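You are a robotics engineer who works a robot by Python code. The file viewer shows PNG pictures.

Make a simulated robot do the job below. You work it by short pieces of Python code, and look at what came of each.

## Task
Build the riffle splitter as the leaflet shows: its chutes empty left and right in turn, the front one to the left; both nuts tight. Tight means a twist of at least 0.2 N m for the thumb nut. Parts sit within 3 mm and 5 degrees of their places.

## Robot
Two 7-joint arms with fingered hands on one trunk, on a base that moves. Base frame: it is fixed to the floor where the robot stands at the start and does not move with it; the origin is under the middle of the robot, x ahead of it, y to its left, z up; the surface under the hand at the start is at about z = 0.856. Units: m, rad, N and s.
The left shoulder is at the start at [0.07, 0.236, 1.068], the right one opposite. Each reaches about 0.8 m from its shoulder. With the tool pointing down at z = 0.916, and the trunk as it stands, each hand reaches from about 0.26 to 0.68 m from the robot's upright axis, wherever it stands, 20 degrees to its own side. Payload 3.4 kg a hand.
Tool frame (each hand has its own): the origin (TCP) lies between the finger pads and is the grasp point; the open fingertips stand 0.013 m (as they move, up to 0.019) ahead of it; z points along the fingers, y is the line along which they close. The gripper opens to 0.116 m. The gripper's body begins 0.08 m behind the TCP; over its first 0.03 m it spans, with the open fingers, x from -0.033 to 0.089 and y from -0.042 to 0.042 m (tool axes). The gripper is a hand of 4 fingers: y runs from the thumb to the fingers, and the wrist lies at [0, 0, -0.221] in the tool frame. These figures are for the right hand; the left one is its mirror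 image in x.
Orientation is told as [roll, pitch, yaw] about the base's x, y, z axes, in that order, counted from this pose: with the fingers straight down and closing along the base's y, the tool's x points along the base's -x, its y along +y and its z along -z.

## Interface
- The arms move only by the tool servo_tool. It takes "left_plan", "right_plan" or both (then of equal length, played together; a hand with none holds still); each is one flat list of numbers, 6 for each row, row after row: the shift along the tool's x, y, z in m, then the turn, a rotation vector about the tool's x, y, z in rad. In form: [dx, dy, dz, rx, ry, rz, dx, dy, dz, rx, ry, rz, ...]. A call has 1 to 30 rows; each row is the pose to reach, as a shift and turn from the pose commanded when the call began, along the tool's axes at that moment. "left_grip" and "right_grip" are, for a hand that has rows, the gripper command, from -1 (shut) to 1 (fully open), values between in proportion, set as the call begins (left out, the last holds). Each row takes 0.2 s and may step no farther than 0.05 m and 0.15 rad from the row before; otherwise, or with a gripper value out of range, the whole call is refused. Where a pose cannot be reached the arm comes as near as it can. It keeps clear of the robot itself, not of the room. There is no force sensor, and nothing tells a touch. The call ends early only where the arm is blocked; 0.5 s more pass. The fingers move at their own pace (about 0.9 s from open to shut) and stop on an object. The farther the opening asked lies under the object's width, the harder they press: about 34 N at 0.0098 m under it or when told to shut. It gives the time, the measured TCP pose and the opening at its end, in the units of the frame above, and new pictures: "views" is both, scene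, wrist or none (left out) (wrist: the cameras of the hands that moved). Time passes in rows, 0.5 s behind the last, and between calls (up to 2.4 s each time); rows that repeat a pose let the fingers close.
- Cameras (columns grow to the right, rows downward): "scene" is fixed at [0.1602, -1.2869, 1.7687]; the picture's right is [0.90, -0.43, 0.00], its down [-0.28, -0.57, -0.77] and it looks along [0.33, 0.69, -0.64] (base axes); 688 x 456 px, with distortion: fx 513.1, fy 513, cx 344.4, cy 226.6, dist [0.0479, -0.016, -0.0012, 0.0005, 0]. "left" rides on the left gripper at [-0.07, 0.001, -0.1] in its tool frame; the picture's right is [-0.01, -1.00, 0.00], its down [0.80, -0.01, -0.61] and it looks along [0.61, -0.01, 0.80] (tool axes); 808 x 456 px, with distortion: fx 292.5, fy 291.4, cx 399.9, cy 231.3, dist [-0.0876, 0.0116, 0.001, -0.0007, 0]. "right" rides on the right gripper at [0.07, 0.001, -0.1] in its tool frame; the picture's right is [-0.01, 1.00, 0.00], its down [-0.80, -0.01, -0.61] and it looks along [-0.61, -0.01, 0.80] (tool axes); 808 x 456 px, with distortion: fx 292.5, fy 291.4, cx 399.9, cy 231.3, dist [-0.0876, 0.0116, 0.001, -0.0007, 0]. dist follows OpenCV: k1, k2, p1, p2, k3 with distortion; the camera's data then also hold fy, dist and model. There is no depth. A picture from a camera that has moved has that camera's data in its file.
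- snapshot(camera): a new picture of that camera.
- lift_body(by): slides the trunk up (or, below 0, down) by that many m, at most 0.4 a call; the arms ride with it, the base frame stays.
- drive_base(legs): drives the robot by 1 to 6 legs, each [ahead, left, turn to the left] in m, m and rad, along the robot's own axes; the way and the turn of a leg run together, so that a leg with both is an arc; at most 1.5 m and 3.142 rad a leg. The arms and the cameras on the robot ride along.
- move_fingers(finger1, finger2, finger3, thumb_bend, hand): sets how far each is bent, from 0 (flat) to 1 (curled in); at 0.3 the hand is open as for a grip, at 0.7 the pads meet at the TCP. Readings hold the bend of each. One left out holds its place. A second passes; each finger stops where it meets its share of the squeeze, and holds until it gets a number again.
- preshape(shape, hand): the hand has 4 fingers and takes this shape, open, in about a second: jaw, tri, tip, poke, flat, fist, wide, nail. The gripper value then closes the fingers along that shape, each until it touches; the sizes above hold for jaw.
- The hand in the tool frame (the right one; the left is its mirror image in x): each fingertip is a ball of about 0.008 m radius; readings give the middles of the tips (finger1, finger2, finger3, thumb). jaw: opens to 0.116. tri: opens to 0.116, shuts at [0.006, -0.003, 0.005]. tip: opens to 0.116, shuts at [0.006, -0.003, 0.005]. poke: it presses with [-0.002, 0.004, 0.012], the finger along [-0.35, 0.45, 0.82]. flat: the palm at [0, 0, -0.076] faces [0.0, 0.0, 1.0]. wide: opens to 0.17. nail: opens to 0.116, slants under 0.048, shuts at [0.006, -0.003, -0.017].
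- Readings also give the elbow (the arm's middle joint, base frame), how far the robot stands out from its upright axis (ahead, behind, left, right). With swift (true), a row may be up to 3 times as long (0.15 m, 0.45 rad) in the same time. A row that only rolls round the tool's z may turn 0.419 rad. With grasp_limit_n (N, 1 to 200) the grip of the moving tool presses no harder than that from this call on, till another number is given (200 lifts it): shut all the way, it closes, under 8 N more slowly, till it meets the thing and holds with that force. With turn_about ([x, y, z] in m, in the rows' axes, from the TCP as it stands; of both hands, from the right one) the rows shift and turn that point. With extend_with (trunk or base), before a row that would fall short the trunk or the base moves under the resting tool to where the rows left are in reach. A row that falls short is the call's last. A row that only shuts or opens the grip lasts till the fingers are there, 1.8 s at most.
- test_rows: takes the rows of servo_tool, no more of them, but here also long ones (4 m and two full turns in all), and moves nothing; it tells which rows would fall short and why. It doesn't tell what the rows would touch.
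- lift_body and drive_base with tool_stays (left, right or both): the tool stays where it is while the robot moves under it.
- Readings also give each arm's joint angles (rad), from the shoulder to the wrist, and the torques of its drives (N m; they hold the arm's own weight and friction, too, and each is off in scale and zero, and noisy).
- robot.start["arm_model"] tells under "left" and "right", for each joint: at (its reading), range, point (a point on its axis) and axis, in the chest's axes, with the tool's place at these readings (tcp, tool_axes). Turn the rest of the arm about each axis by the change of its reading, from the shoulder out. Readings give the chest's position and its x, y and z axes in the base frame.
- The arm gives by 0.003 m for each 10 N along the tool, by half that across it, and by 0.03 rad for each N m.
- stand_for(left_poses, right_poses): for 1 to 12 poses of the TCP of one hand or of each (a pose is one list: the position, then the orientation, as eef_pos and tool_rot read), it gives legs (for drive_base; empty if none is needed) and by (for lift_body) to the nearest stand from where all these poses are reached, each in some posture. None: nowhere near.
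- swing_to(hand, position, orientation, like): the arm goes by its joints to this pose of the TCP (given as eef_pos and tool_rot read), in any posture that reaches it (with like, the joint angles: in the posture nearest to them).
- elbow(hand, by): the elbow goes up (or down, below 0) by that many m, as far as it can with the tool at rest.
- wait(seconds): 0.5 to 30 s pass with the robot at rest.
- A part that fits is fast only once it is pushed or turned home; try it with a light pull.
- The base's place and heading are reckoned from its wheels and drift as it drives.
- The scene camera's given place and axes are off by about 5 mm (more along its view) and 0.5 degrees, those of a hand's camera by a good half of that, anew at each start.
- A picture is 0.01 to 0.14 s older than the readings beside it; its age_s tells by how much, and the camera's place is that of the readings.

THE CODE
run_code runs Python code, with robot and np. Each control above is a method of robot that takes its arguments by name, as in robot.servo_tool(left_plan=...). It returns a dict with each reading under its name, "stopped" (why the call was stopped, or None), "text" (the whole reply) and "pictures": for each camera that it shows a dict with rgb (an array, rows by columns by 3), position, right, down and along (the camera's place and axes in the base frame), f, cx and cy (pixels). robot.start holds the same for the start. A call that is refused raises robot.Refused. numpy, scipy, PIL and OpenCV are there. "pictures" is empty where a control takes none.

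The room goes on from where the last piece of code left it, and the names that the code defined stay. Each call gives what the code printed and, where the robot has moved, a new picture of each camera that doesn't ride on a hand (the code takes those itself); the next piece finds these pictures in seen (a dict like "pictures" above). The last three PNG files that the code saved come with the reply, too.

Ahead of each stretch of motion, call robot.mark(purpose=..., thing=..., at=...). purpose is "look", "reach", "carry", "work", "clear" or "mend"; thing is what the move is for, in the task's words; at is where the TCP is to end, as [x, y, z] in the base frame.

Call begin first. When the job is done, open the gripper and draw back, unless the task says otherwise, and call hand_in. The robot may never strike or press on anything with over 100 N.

Request:
begin()

```text
The code runs in /workdir/runs/start0.
time: 0.0
left_eef_pos: [0.3315, 0.2439, 1.2342]
left_tool_rot: [0.001, 0.0, 0.001]
left_opening: 0.1159
left_shape: jaw
left_bend: [0.3, 0.3, 0.3, 0.3]
left_fingertips: [[-0.0189, 0.0661, 0.0041], [0.0198, 0.066, 0.0053], [0.019, -0.066, 0.0044], [-0.019, -0.0662, 0.0058]]
left_joint angles: [-0.03, 2.546, 0.717, 1.471, -0.511, 2.011, -1.004]
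left_joint torques: [5.09, 3.24, 2.6, -4.06, 0.0, -0.03, 0.02]
left_elbow: [0.0994, 0.374, 1.3041]
right_eef_pos: [0.344, -0.0609, 1.2394]
right_tool_rot: [0.001, 0.0, -0.002]
right_opening: 0.1157
right_shape: jaw
right_bend: [0.3, 0.3, 0.3, 0.3]
right_fingertips: [[0.0192, 0.065, 0.0058], [-0.018, 0.0665, 0.0049], [-0.0185, -0.0657, 0.0055], [0.0195, -0.0656, 0.0054]]
right_joint angles: [2.686, 0.271, -1.808, 1.211, -0.565, 2.011, 2.618]
right_joint torques: [6.97, 1.51, 3.11, -3.68, 0.05, 0.07, -0.05]
right_elbow: [0.1963, -0.2812, 1.3092]
trunk travel left (down, up): [-0.575, 0.365]
robot x, y, heading: [-0.0005, -0.0019, 0.001]
stands out: [0.427, 0.263, 0.452, 0.354]
chest position: [0.0015, 0.0003, 1.0694]
chest axes: [[1.0, 0.0, -0.0017], [0.0, 1.0, -0.0006], [0.0017, 0.0006, 1.0]]
at 0 s; pictures: scene
```

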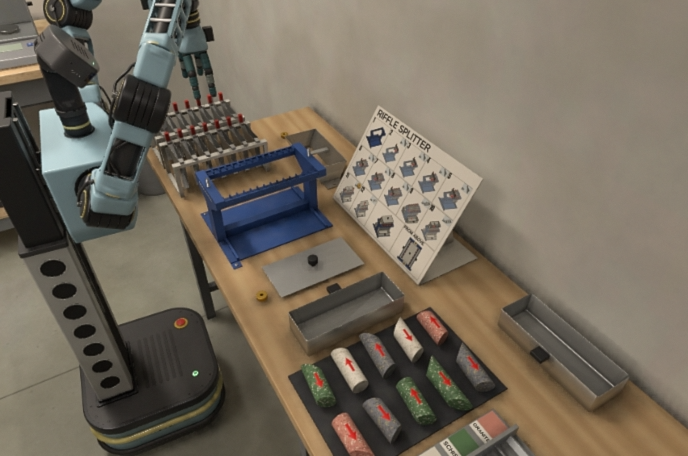

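```python
from PIL import Image
import cv2, json
print(robot.start.keys())
pics={}
for c in ['scene','left','right']:
    r=robot.snapshot(camera=c)
    p=r['pictures'][c]
    pics[c]=p
    print(c,{k:v for k,v in p.items() if k!='rgb'})
    im=Image.fromarray(p['rgb'])
    im.resize((im.width*2,im.height*2),Image.LANCZOS).save(f'{c}0.png')
print(robot.start['arm_model'])
```

```text
dict_keys(['stopped', 'text', 'time', 'left_eef_pos', 'left_tool_rot', 'left_opening', 'left_shape', 'left_bend', 'left_fingertips', 'left_joint angles', 'left_joint torques', 'left_elbow', 'right_eef_pos', 'right_tool_rot', 'right_opening', 'right_shape', 'right_bend', 'right_fingertips', 'right_joint angles', 'right_joint torques', 'right_elbow', 'trunk travel left (down, up)', 'robot x, y, heading', 'stands out', 'chest position', 'chest axes', 'pictures', 'arm_model'])
scene {'position': array([ 0.1602, -1.2869,  1.7687]), 'right': array([ 0.901 , -0.4338,  0.    ]), 'down': array([-0.2765, -0.5744, -0.7705]), 'along': array([ 0.3342,  0.6942, -0.6375]), 'f': 513.1, 'cx': 344.4, 'cy': 226.6, 'fy': 513.0, 'dist': array([ 0.0479, -0.016 , -0.0012,  0.0005,  0.    ]), 'model': 'radial', 'age_s': 0.113}
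left {'position': array([0.4006, 0.2437, 1.3346]), 'right': array([ 0.0094, -1.    ,  0.001 ]), 'down': array([-0.7946, -0.0068,  0.6072]), 'along': array([-0.6072, -0.0064, -0.7946]), 'f': 292.5, 'cx': 399.9, 'cy': 231.3, 'fy': 291.4, 'dist': array([-0.0876,  0.0116,  0.001 , -0.0007,  0.    ]), 'model': 'radial', 'age_s': 0.046}
right {'position': array([ 0.273 , -0.0581,  1.336 ]), 'right': array([ 1.030e-02,  9.999e-01, -9.000e-04]), 'down': array([ 0.795 , -0.0076,  0.6067]), 'along': array([ 0.6066, -0.007 , -0.795 ]), 'f': 292.5, 'cx': 399.9, 'cy': 231.3, 'fy': 291.4, 'dist': array([-0.0876,  0.0116,  0.001 , -0.0007,  0.    ]), 'model': 'radial', 'age_s': 0.048}
{'left': {'at': [-0.03037, 2.54626, 0.7175, 1.47184, -0.51121, 2.00992, -1.00356], 'range': [[-1.15192, 2.96706], [-0.40143, 2.56563], [-2.56563, 2.56563], [0.03491, 2.51327], [-2.86234, 2.86234], [-2.00713, 2.00713], [-3.00197, 3.00197]], 'point': [[0.0682, 0.1685, 0.0003], [0.0682, 0.2354, 0.0004], [0.0701, 0.2814, 0.0683], [0.0966, 0.373, 0.2367], [0.1691, 0.3433, 0.3008], [0.3264, 0.2429, 0.3889], [0.3266, 0.2429, 0.3339]], 'axis': [[0.0, -1.0, -0.0006], [0.9996, 0.0, -0.0287], [-0.0238, -0.5603, -0.828], [0.6451, 0.6241, -0.4408], [-0.7623, 0.4866, -0.4267], [0.5373, 0.8434, 0.0018], [-0.0025, -0.0006, 1.0]], 'slides': [False, False, False, False, False, False, False], 'tcp': [0.327, 0.243, 0.1675], 'tool_axes': [[-1.0, 0.0001, -0.0025], [0.0001, 1.0, 0.0006], [0.0025, 0.0006, -1.0]]}, 'right': {'at': [2.68606, 0.2707, -1.80729, 1.21213, -0.56531, 2.00975, 2.61799], 'range': [[-1.15192, 2.96706], [-0.40143, 2.56563], [-2.56563, 2.56563], [0.03491, 2.51327], [-2.86234, 2.86234], [-2.00713, 2.00713], [-3.00197, 3.00197]], 'point': [[0.0682, -0.1698, 0.0001], [0.0682, -0.2367, 0.0001], [0.1028, -0.2587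, 0.0711], [0.193, -0.2832, 0.2407], [0.245, -0.2238, 0.3041], [0.3383, -0.0622, 0.3922], [0.3385, -0.0621, 0.3372]], 'axis': [[0.0, -1.0, -0.0006], [0.8988, 0.0003, -0.4384], [0.4224, -0.268, 0.8659], [-0.8463, 0.2255, 0.4826], [0.4522, 0.783, 0.4272], [-0.8655, 0.501, -0.002], [0.0029, 0.001, -1.0]], 'slides': [False, False, False, False, False, False, False], 'tcp': [0.339, -0.062, 0.1708], 'tool_axes': [[-1.0, 0.0011, -0.0029], [0.0011, 1.0, 0.001], [0.0029, 0.001, -1.0]]}}
at 0 s; pictures: scene0.png, left0.png, right0.png
```

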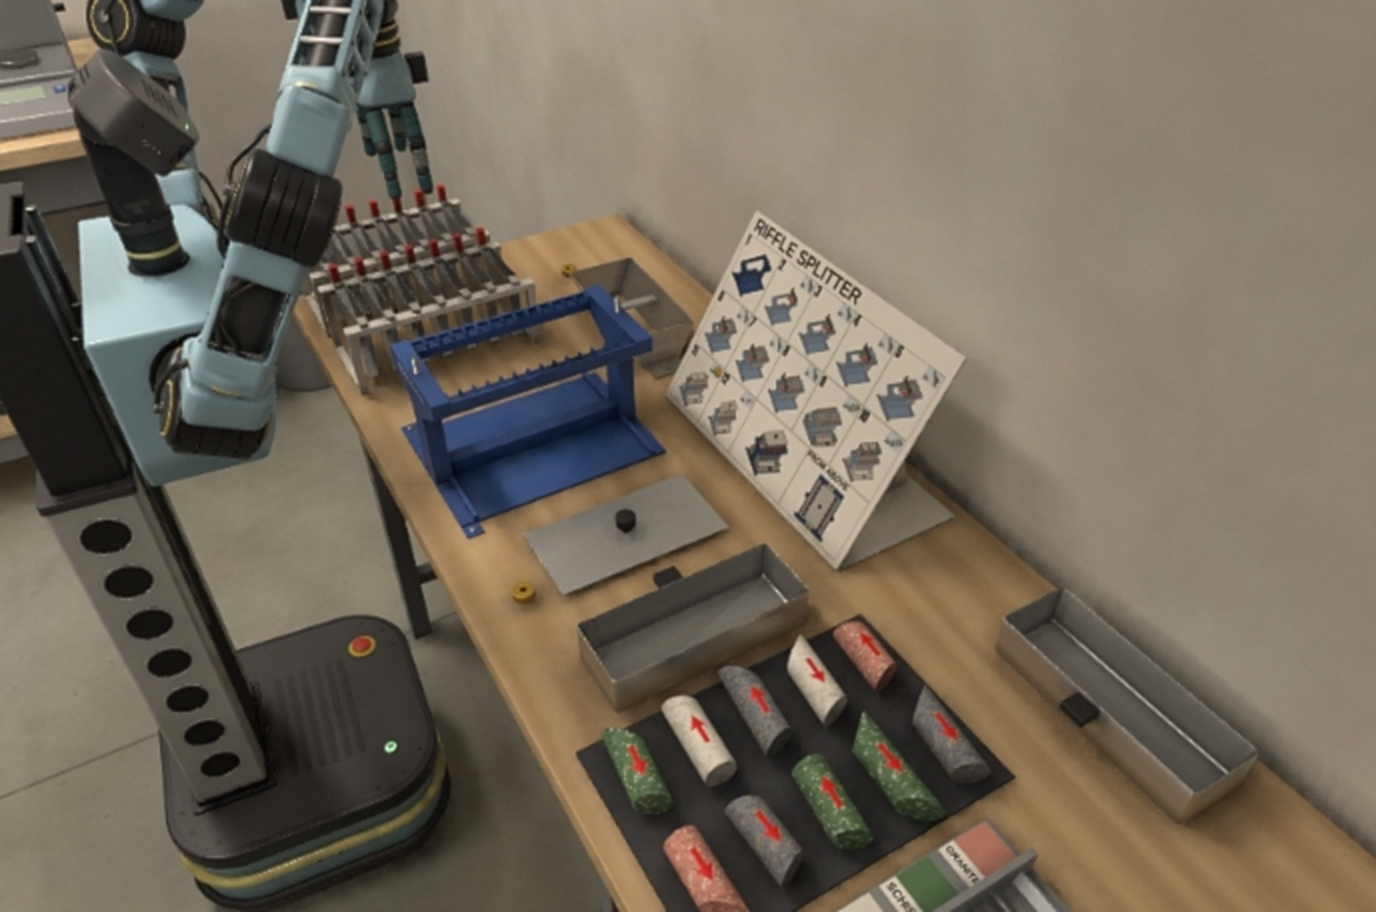

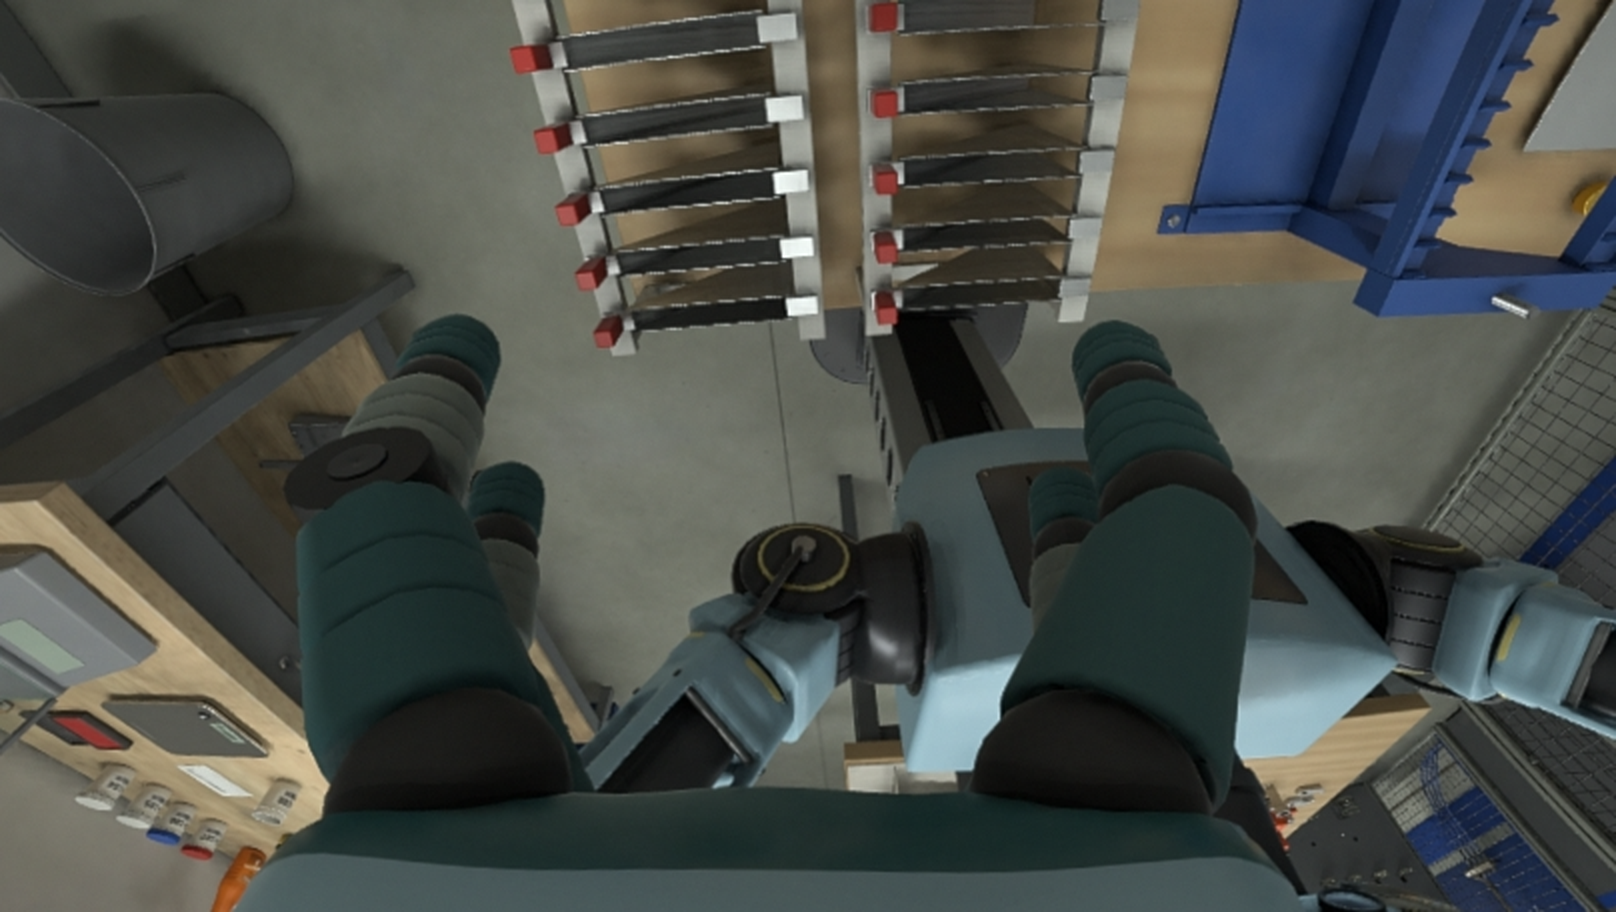

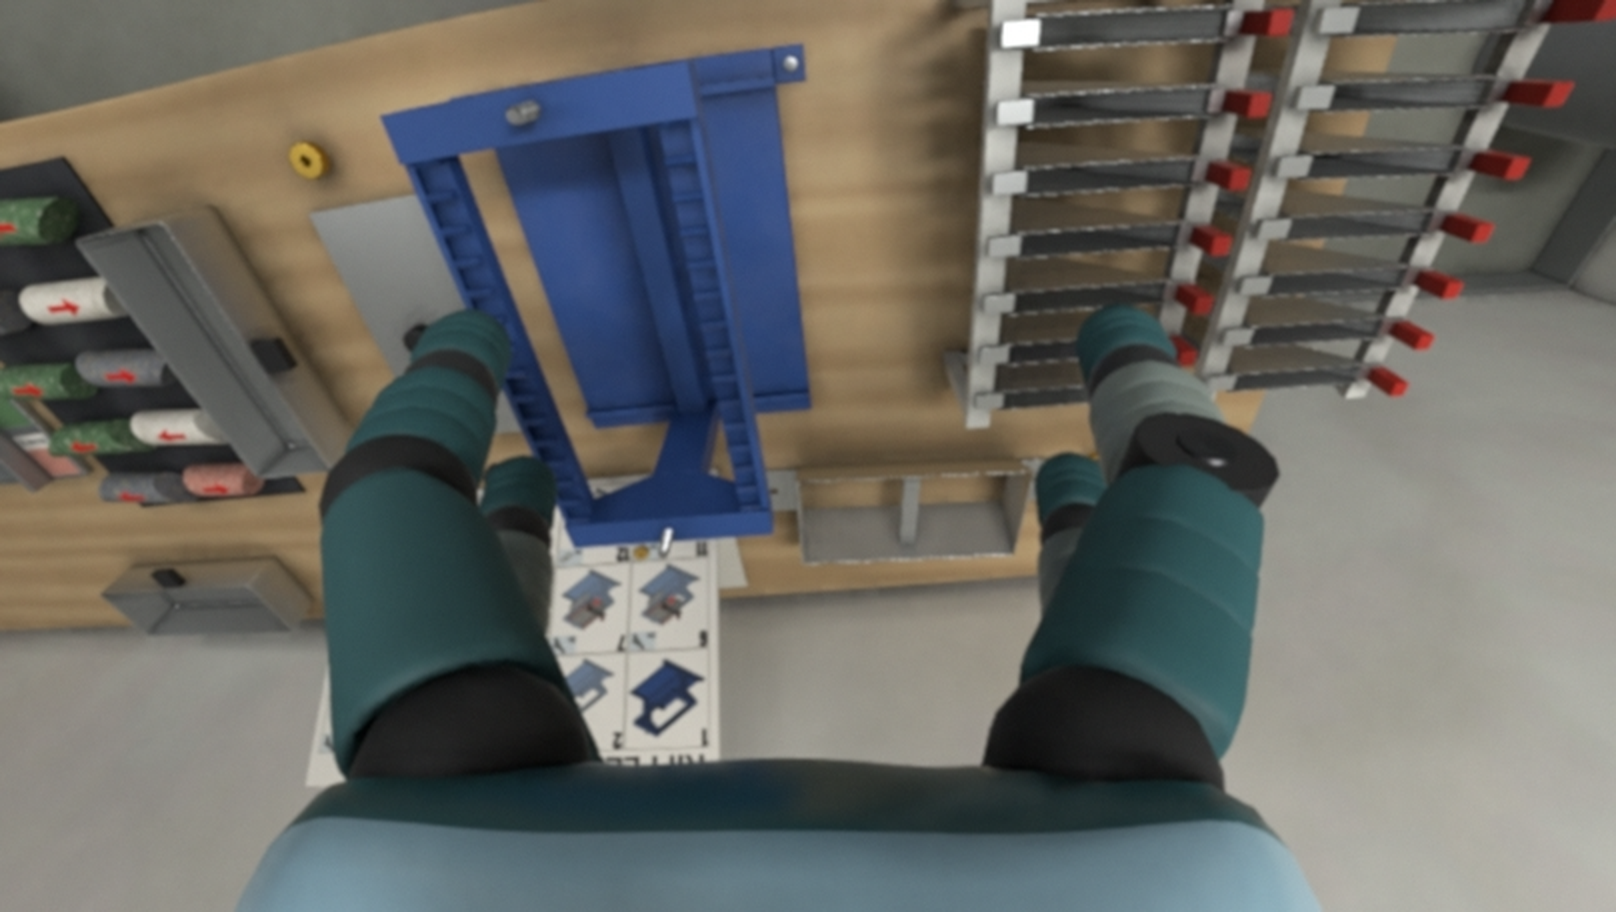

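```python
def snap(c,n=1):
    acc=None
    for i in range(n):
        p=robot.snapshot(camera=c)['pictures'][c]
        acc=p['rgb'].astype(float) if acc is None else acc+p['rgb']
    p=dict(p); p['rgb']=(acc/n).round().astype(np.uint8); p['avg']=acc/n
    return p
def crop(p,x0,y0,x1,y1,s,name,rot=0):
    im=Image.fromarray(p['rgb']).crop((x0,y0,x1,y1)).resize((int((x1-x0)*s),int((y1-y0)*s)),Image.BICUBIC)
    if rot: im=im.rotate(rot,expand=True)
    im.save(name)
S0=snap('scene',10)
# rectify leaflet
src=np.float32([[378.5,105.5],[483,178],[419,284],[333.5,199]])
dst=np.float32([[0,0],[1400,0],[1400,1100],[0,1100]])
H=cv2.getPerspectiveTransform(src,dst)
w=cv2.warpPerspective(S0['rgb'],H,(1400,1100),flags=cv2.INTER_LANCZOS4)
Image.fromarray(w).save('leaf.png')
crop(S0,140,80,370,280,6,'a.png')
crop(S0,240,220,440,370,7,'b.png')
```

```text
at 0 s; pictures: leaf.png, a.png, b.png
```

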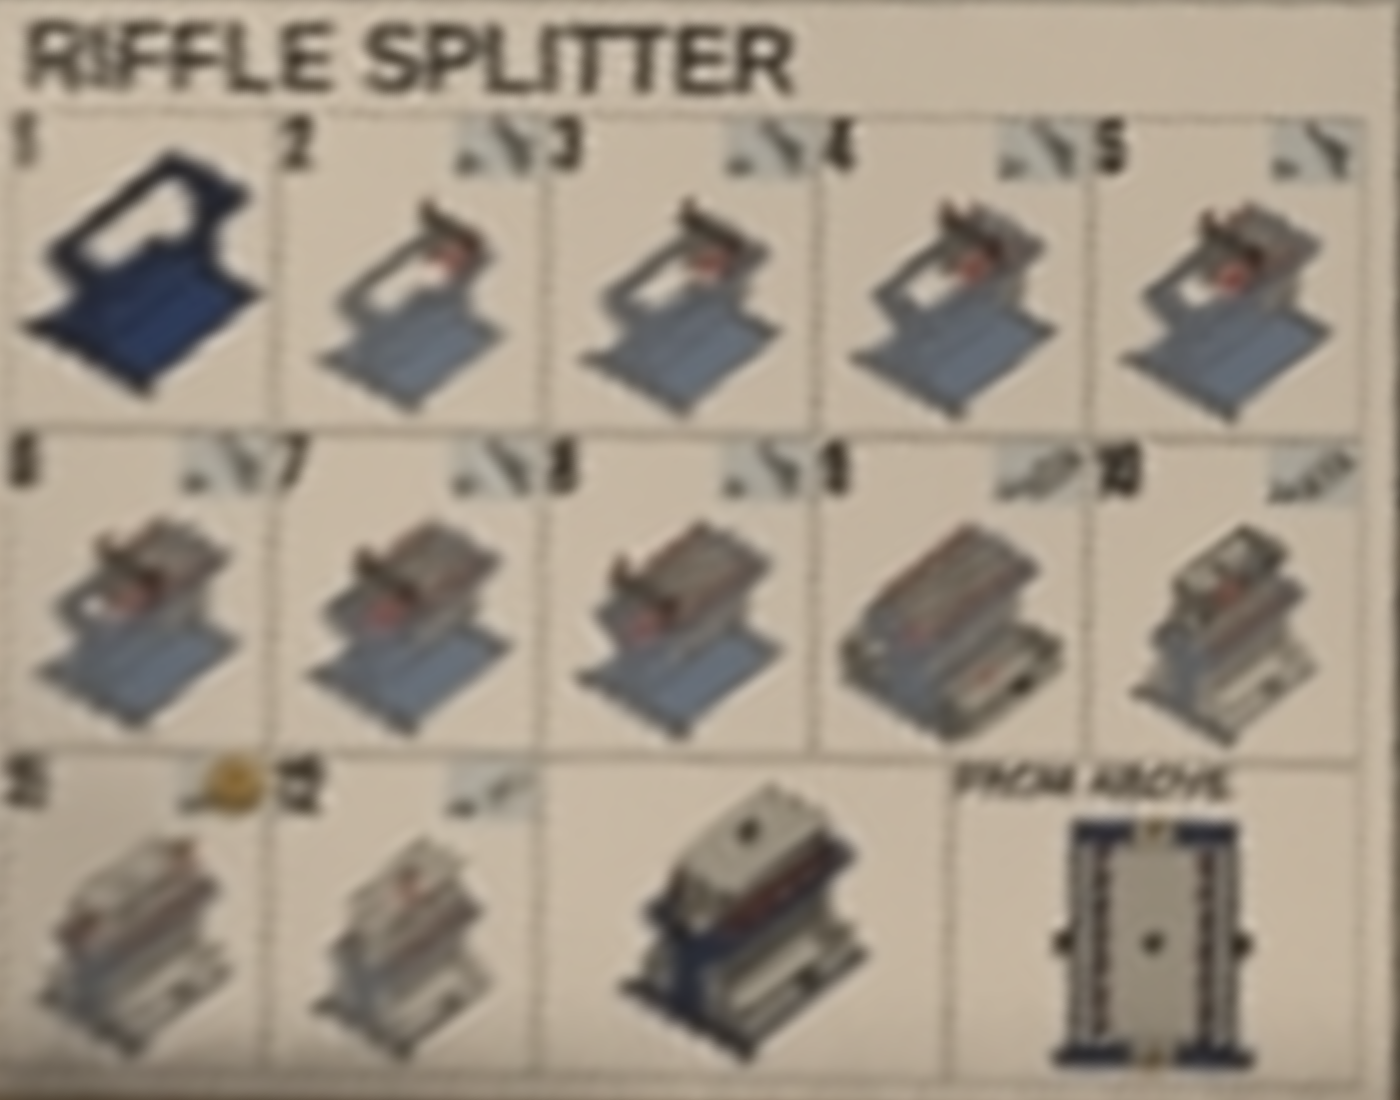

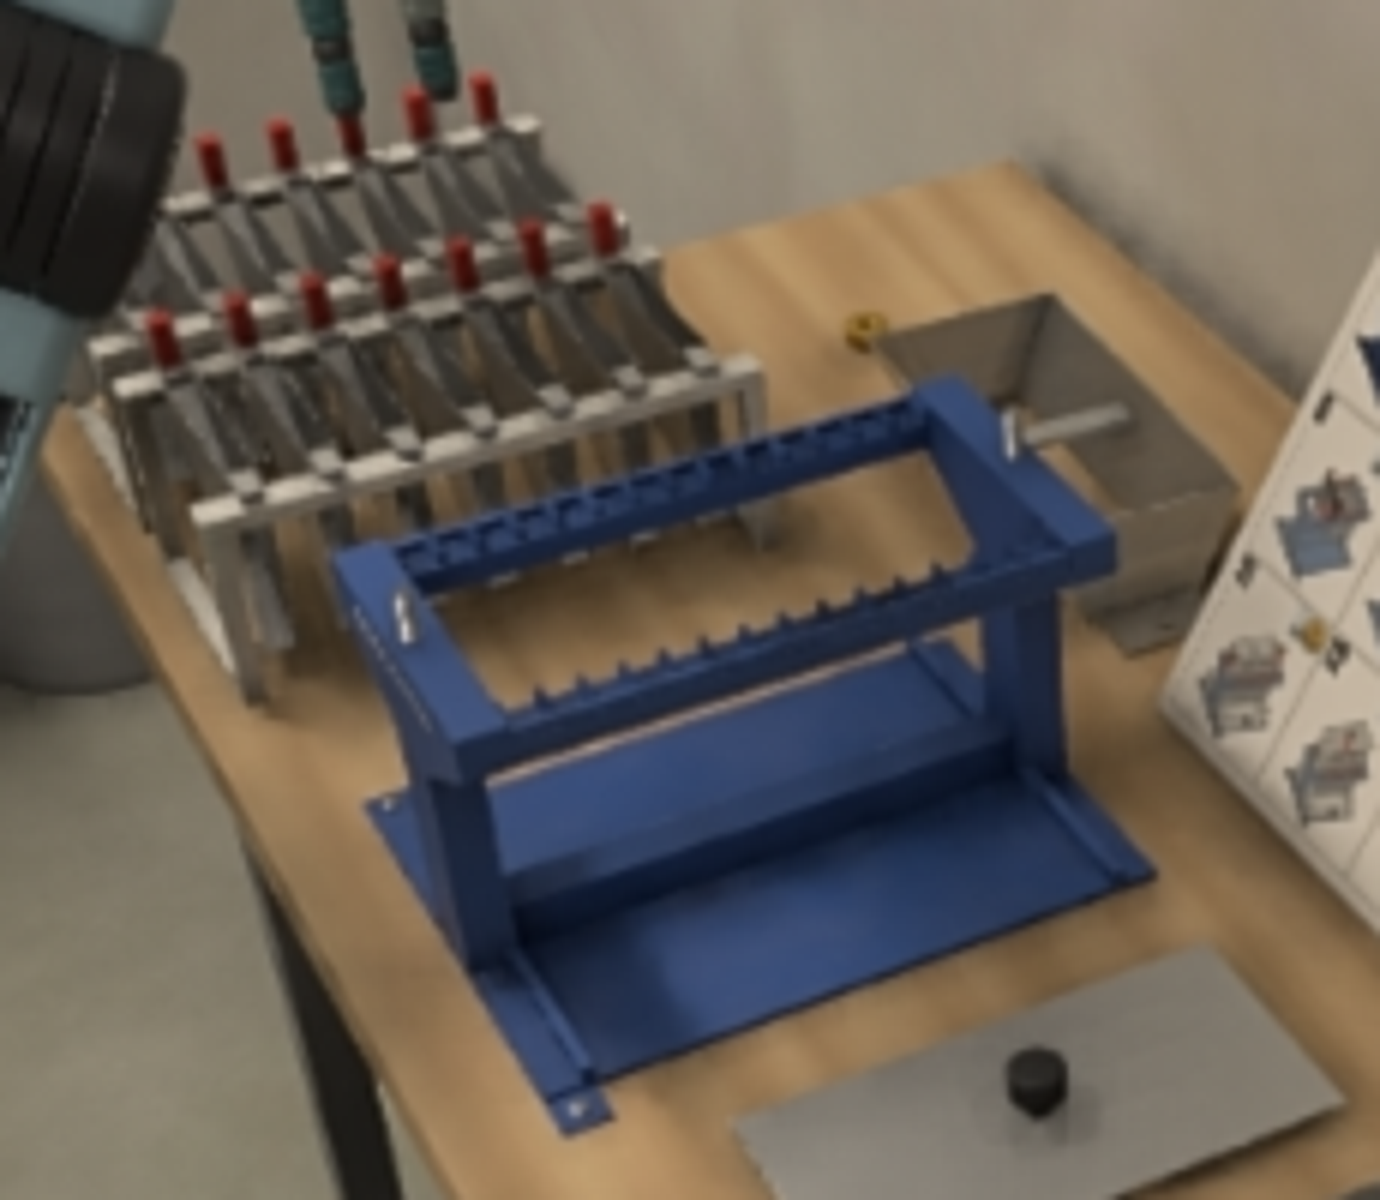

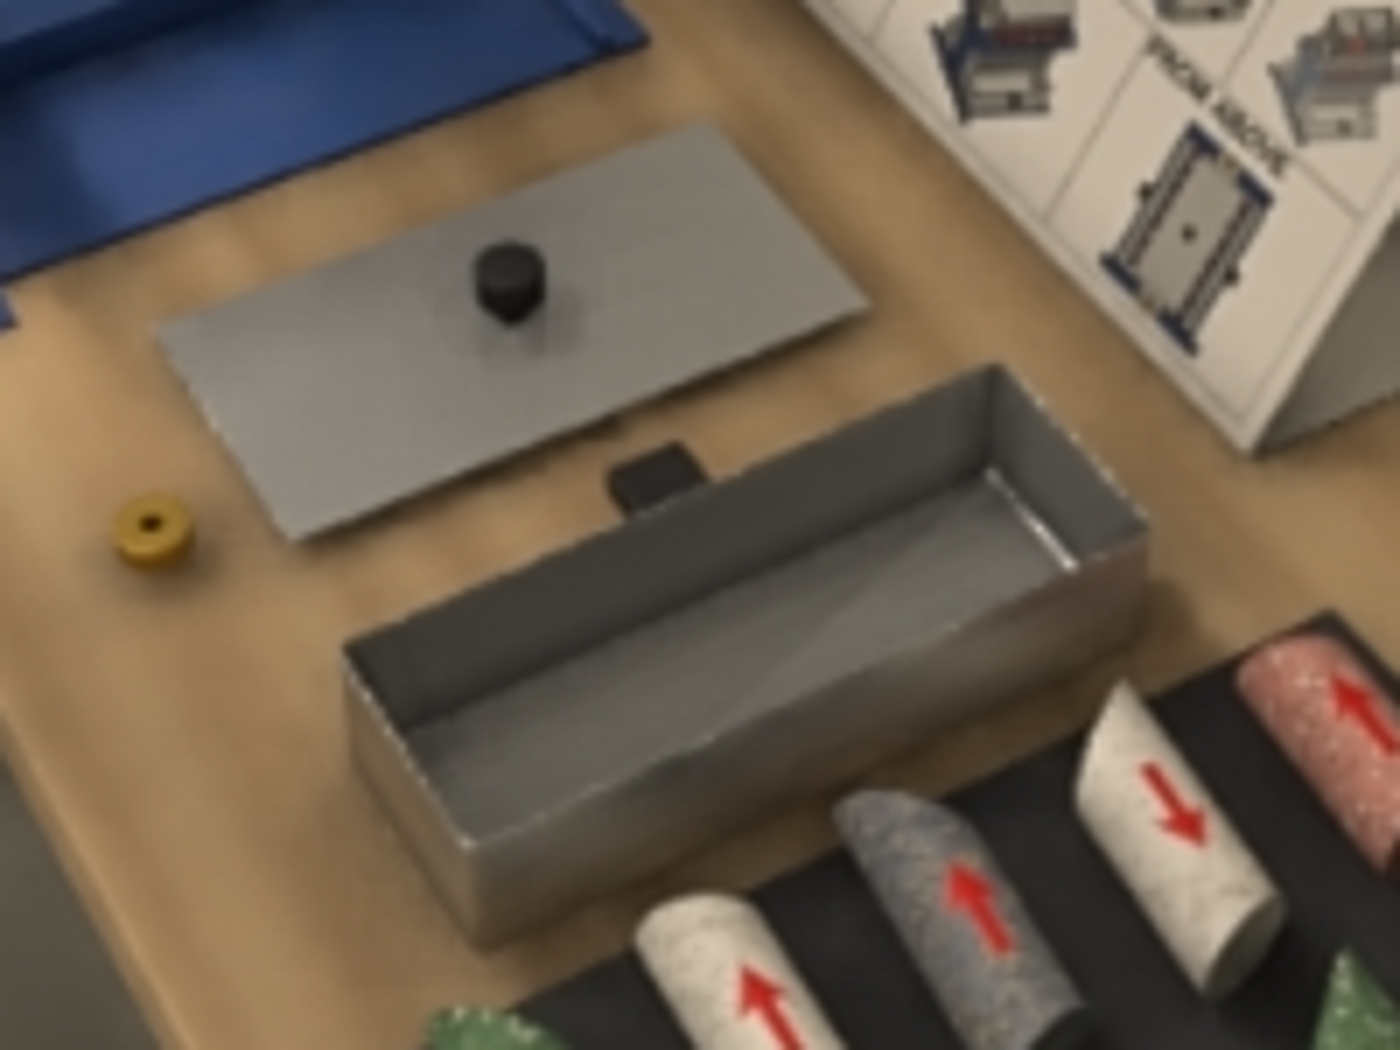

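```python
from scipy.spatial.transform import Rotation as Rot
from scipy.optimize import least_squares
def KD(p): return np.array([[p['f'],0,p['cx']],[0,p['fy'],p['cy']],[0,0,1]]),np.array(p['dist'],float)
def CR(p):
    R=np.array([p['right'],p['down'],p['along']],float)
    U,_,Vt=np.linalg.svd(R); return U@Vt
def proj(p,X):
    X=np.atleast_2d(np.array(X,float)); K,D=KD(p)
    Xc=(X-p['position'])@CR(p).T
    uv,_=cv2.projectPoints(Xc,np.zeros(3),np.zeros(3),K,D)
    return uv.reshape(-1,2)
def ray(p,u,v):
    K,D=KD(p)
    n=cv2.undistortPointsIter(np.array([[[u,v]]],float),K,D,None,None,(cv2.TERM_CRITERIA_COUNT|cv2.TERM_CRITERIA_EPS,100,1e-10)).ravel()
    d=CR(p).T@np.array([n[0],n[1],1]); return d/np.linalg.norm(d)
def onz(p,u,v,z):
    d=ray(p,u,v); return p['position']+d*(z-p['position'][2])/d[2]
def tri(*obs):
    A=np.zeros((3,3));b=np.zeros(3)
    for p,u,v in obs:
        d=ray(p,u,v); M=np.eye(3)-np.outer(d,d); A+=M; b+=M@p['position']
    X=np.linalg.solve(A,b)
    return X.round(4),[(proj(p,X)[0]-[u,v]).round(1) for p,u,v in obs]
from PIL import ImageDraw
def cropg(p,x0,y0,x1,y1,s,name,pts=None,step=10,gamma=1.0,lines=None):
    # crop with tick labels; pixel centre u -> (u-x0+0.5)*s
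    a=p['rgb']
    if gamma!=1.0: a=(255*(a/255.)**gamma).astype(np.uint8)
    im=Image.fromarray(a).crop((x0,y0,x1,y1)).resize((int((x1-x0)*s),int((y1-y0)*s)),Image.BICUBIC)
    d=ImageDraw.Draw(im)
    for u in range((x0//step+1)*step,x1,step):
        X=(u-x0+.5)*s; d.line([X,0,X,8],fill=(255,255,0)); d.text((X-8,9),str(u),fill=(255,255,0))
    for v in range((y0//step+1)*step,y1,step):
        Y=(v-y0+.5)*s; d.line([0,Y,8,Y],fill=(255,255,0)); d.text((9,Y-5),str(v),fill=(255,255,0))
    if pts is not None:
        for u,v in proj(p,pts):
            X=(u-x0+.5)*s;Y=(v-y0+.5)*s
            d.line([X-5,Y,X+5,Y],fill=(0,255,0)); d.line([X,Y-5,X,Y+5],fill=(0,255,0))
    if lines is not None:
        for a,b in lines:
            P=proj(p,np.linspace(a,b,8)); P=(P-[x0,y0]+.5)*s
            d.line([tuple(q) for q in P],fill=(0,255,0))
    im.save(name)
L0=snap('left',8); R0=snap('right',8)
cropg(R0,180,10,420,290,5,'a.png',gamma=0.7)
cropg(R0,460,0,808,230,4.5,'b.png',gamma=0.8)
cropg(L0,240,0,600,190,4.4,'c.png',gamma=0.8)
```

```text
at 0 s; pictures: a.png, b.png, c.png
```

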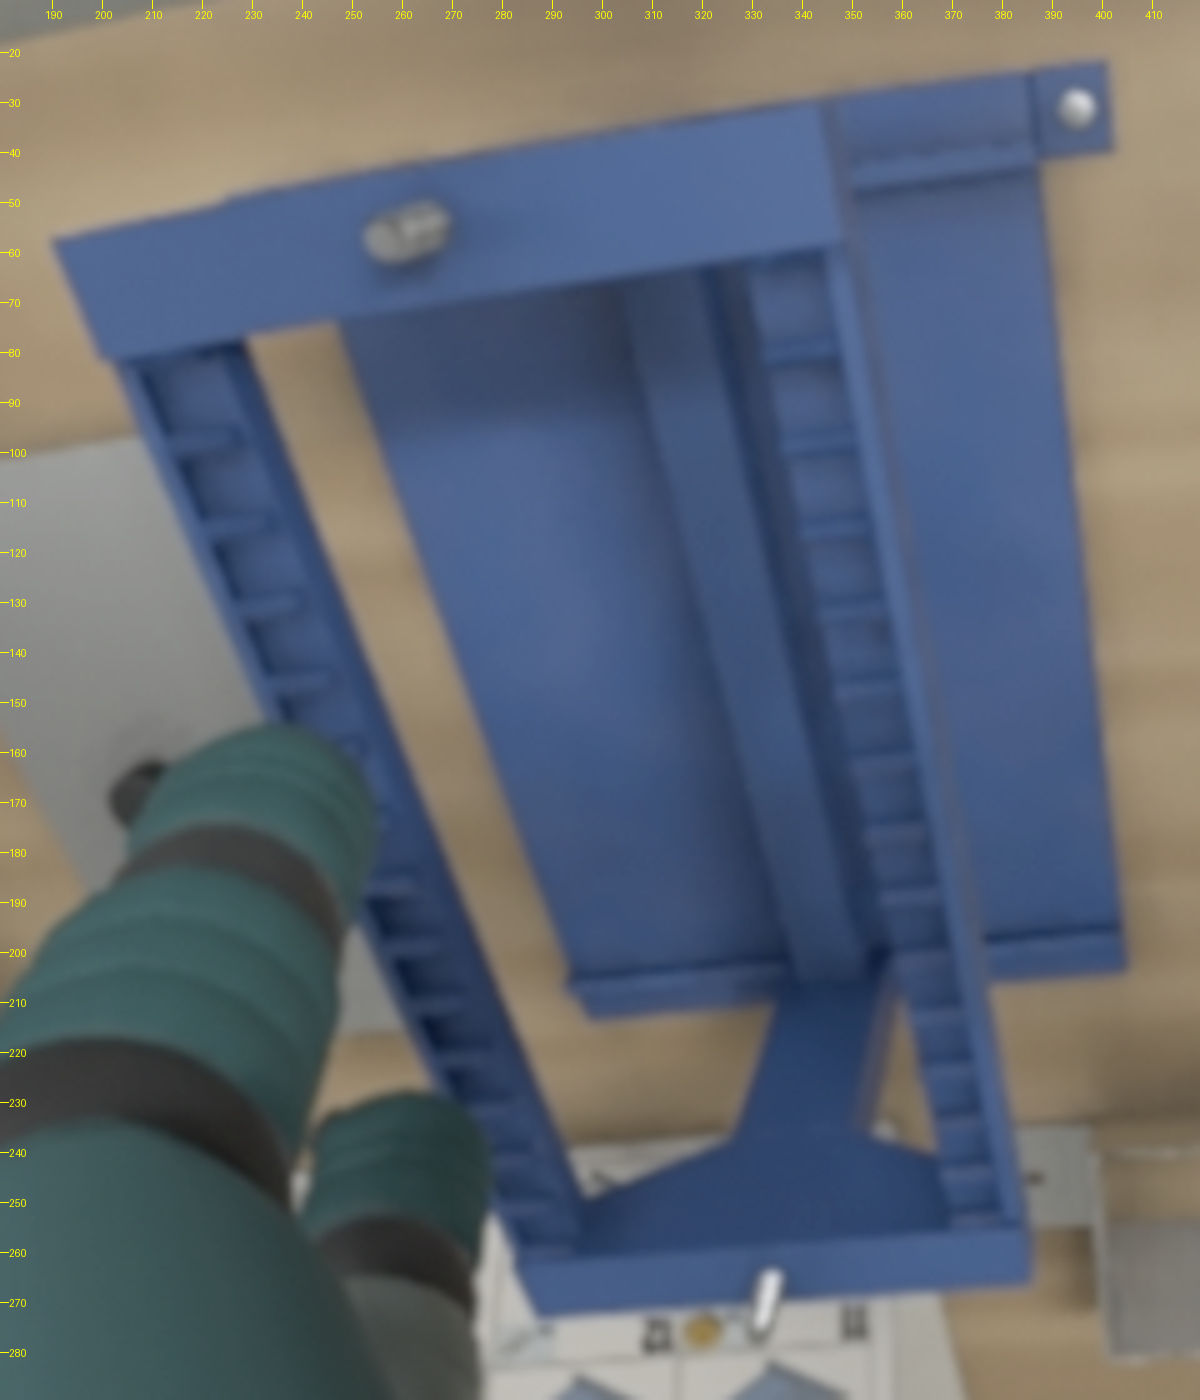

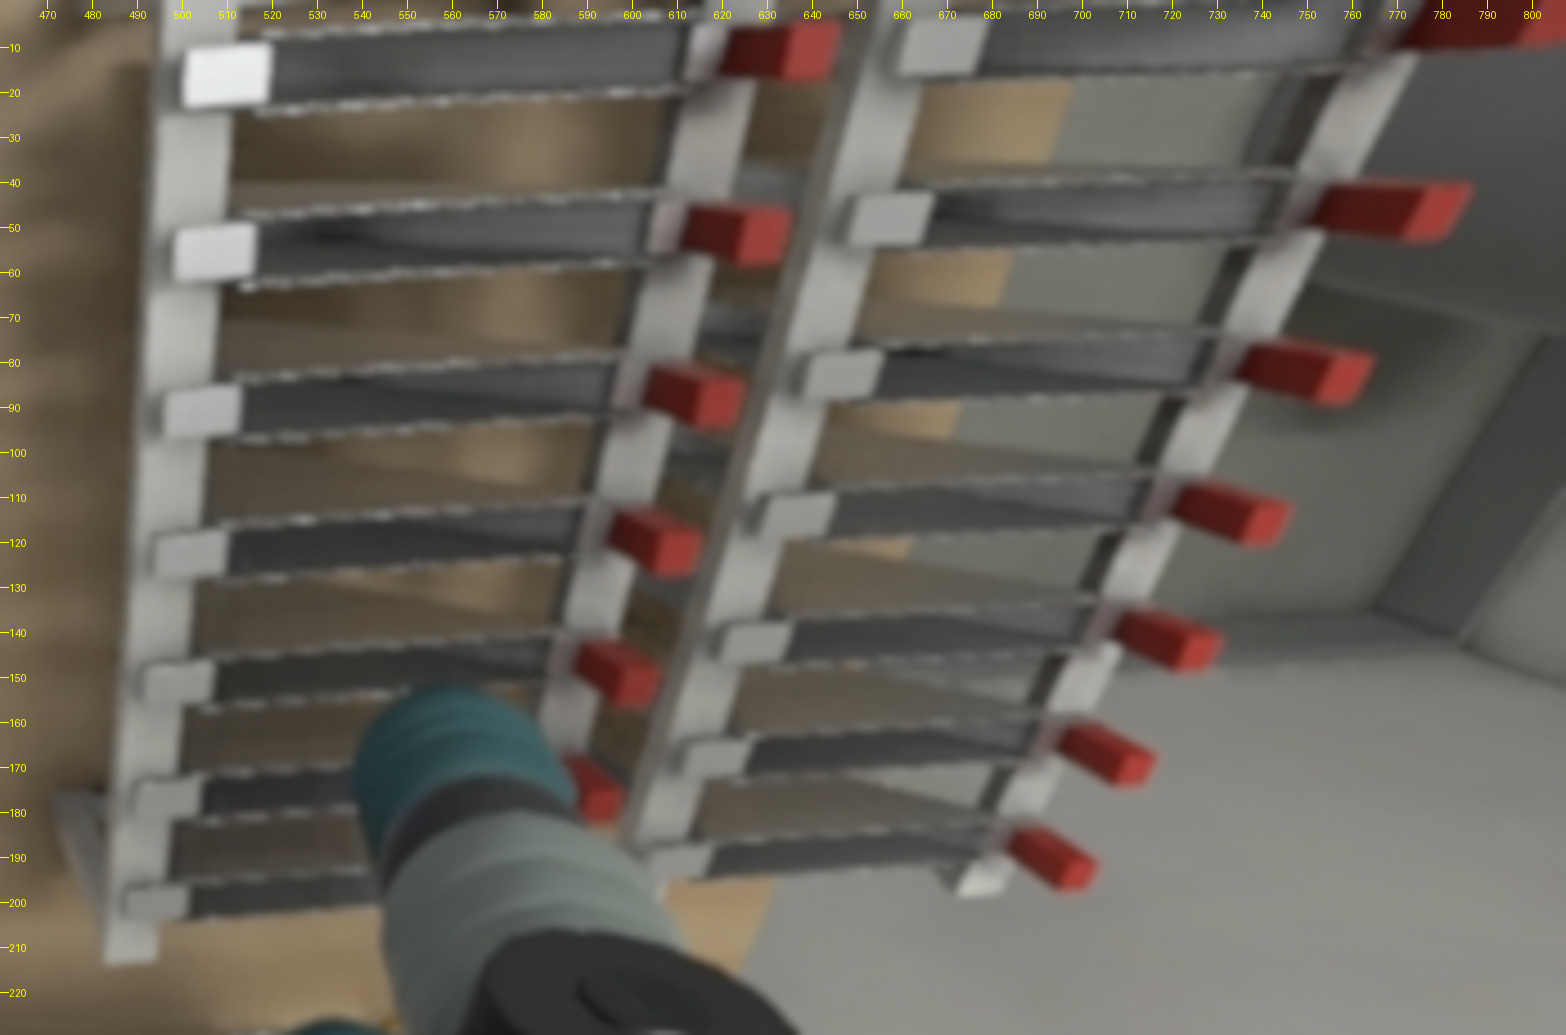

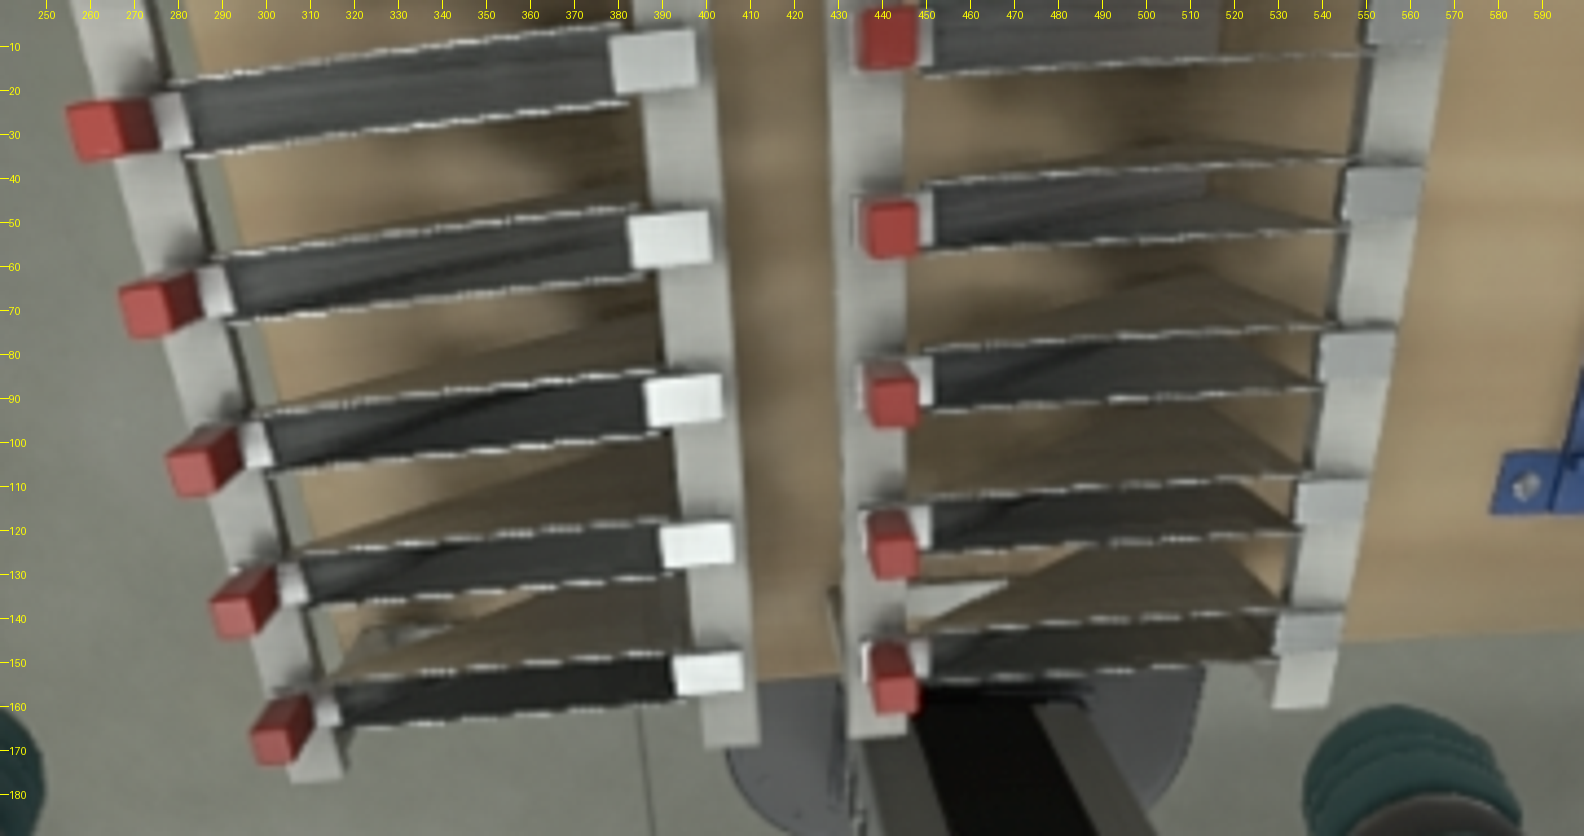

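```python
cropg(S0,190,135,340,275,9,'a.png',gamma=0.7)
cropg(S0,140,85,280,205,10,'b.png',gamma=0.8)
cropg(L0,570,0,808,180,6,'c.png',gamma=0.7)
```

```text
at 0 s; pictures: a.png, b.png, c.png
```

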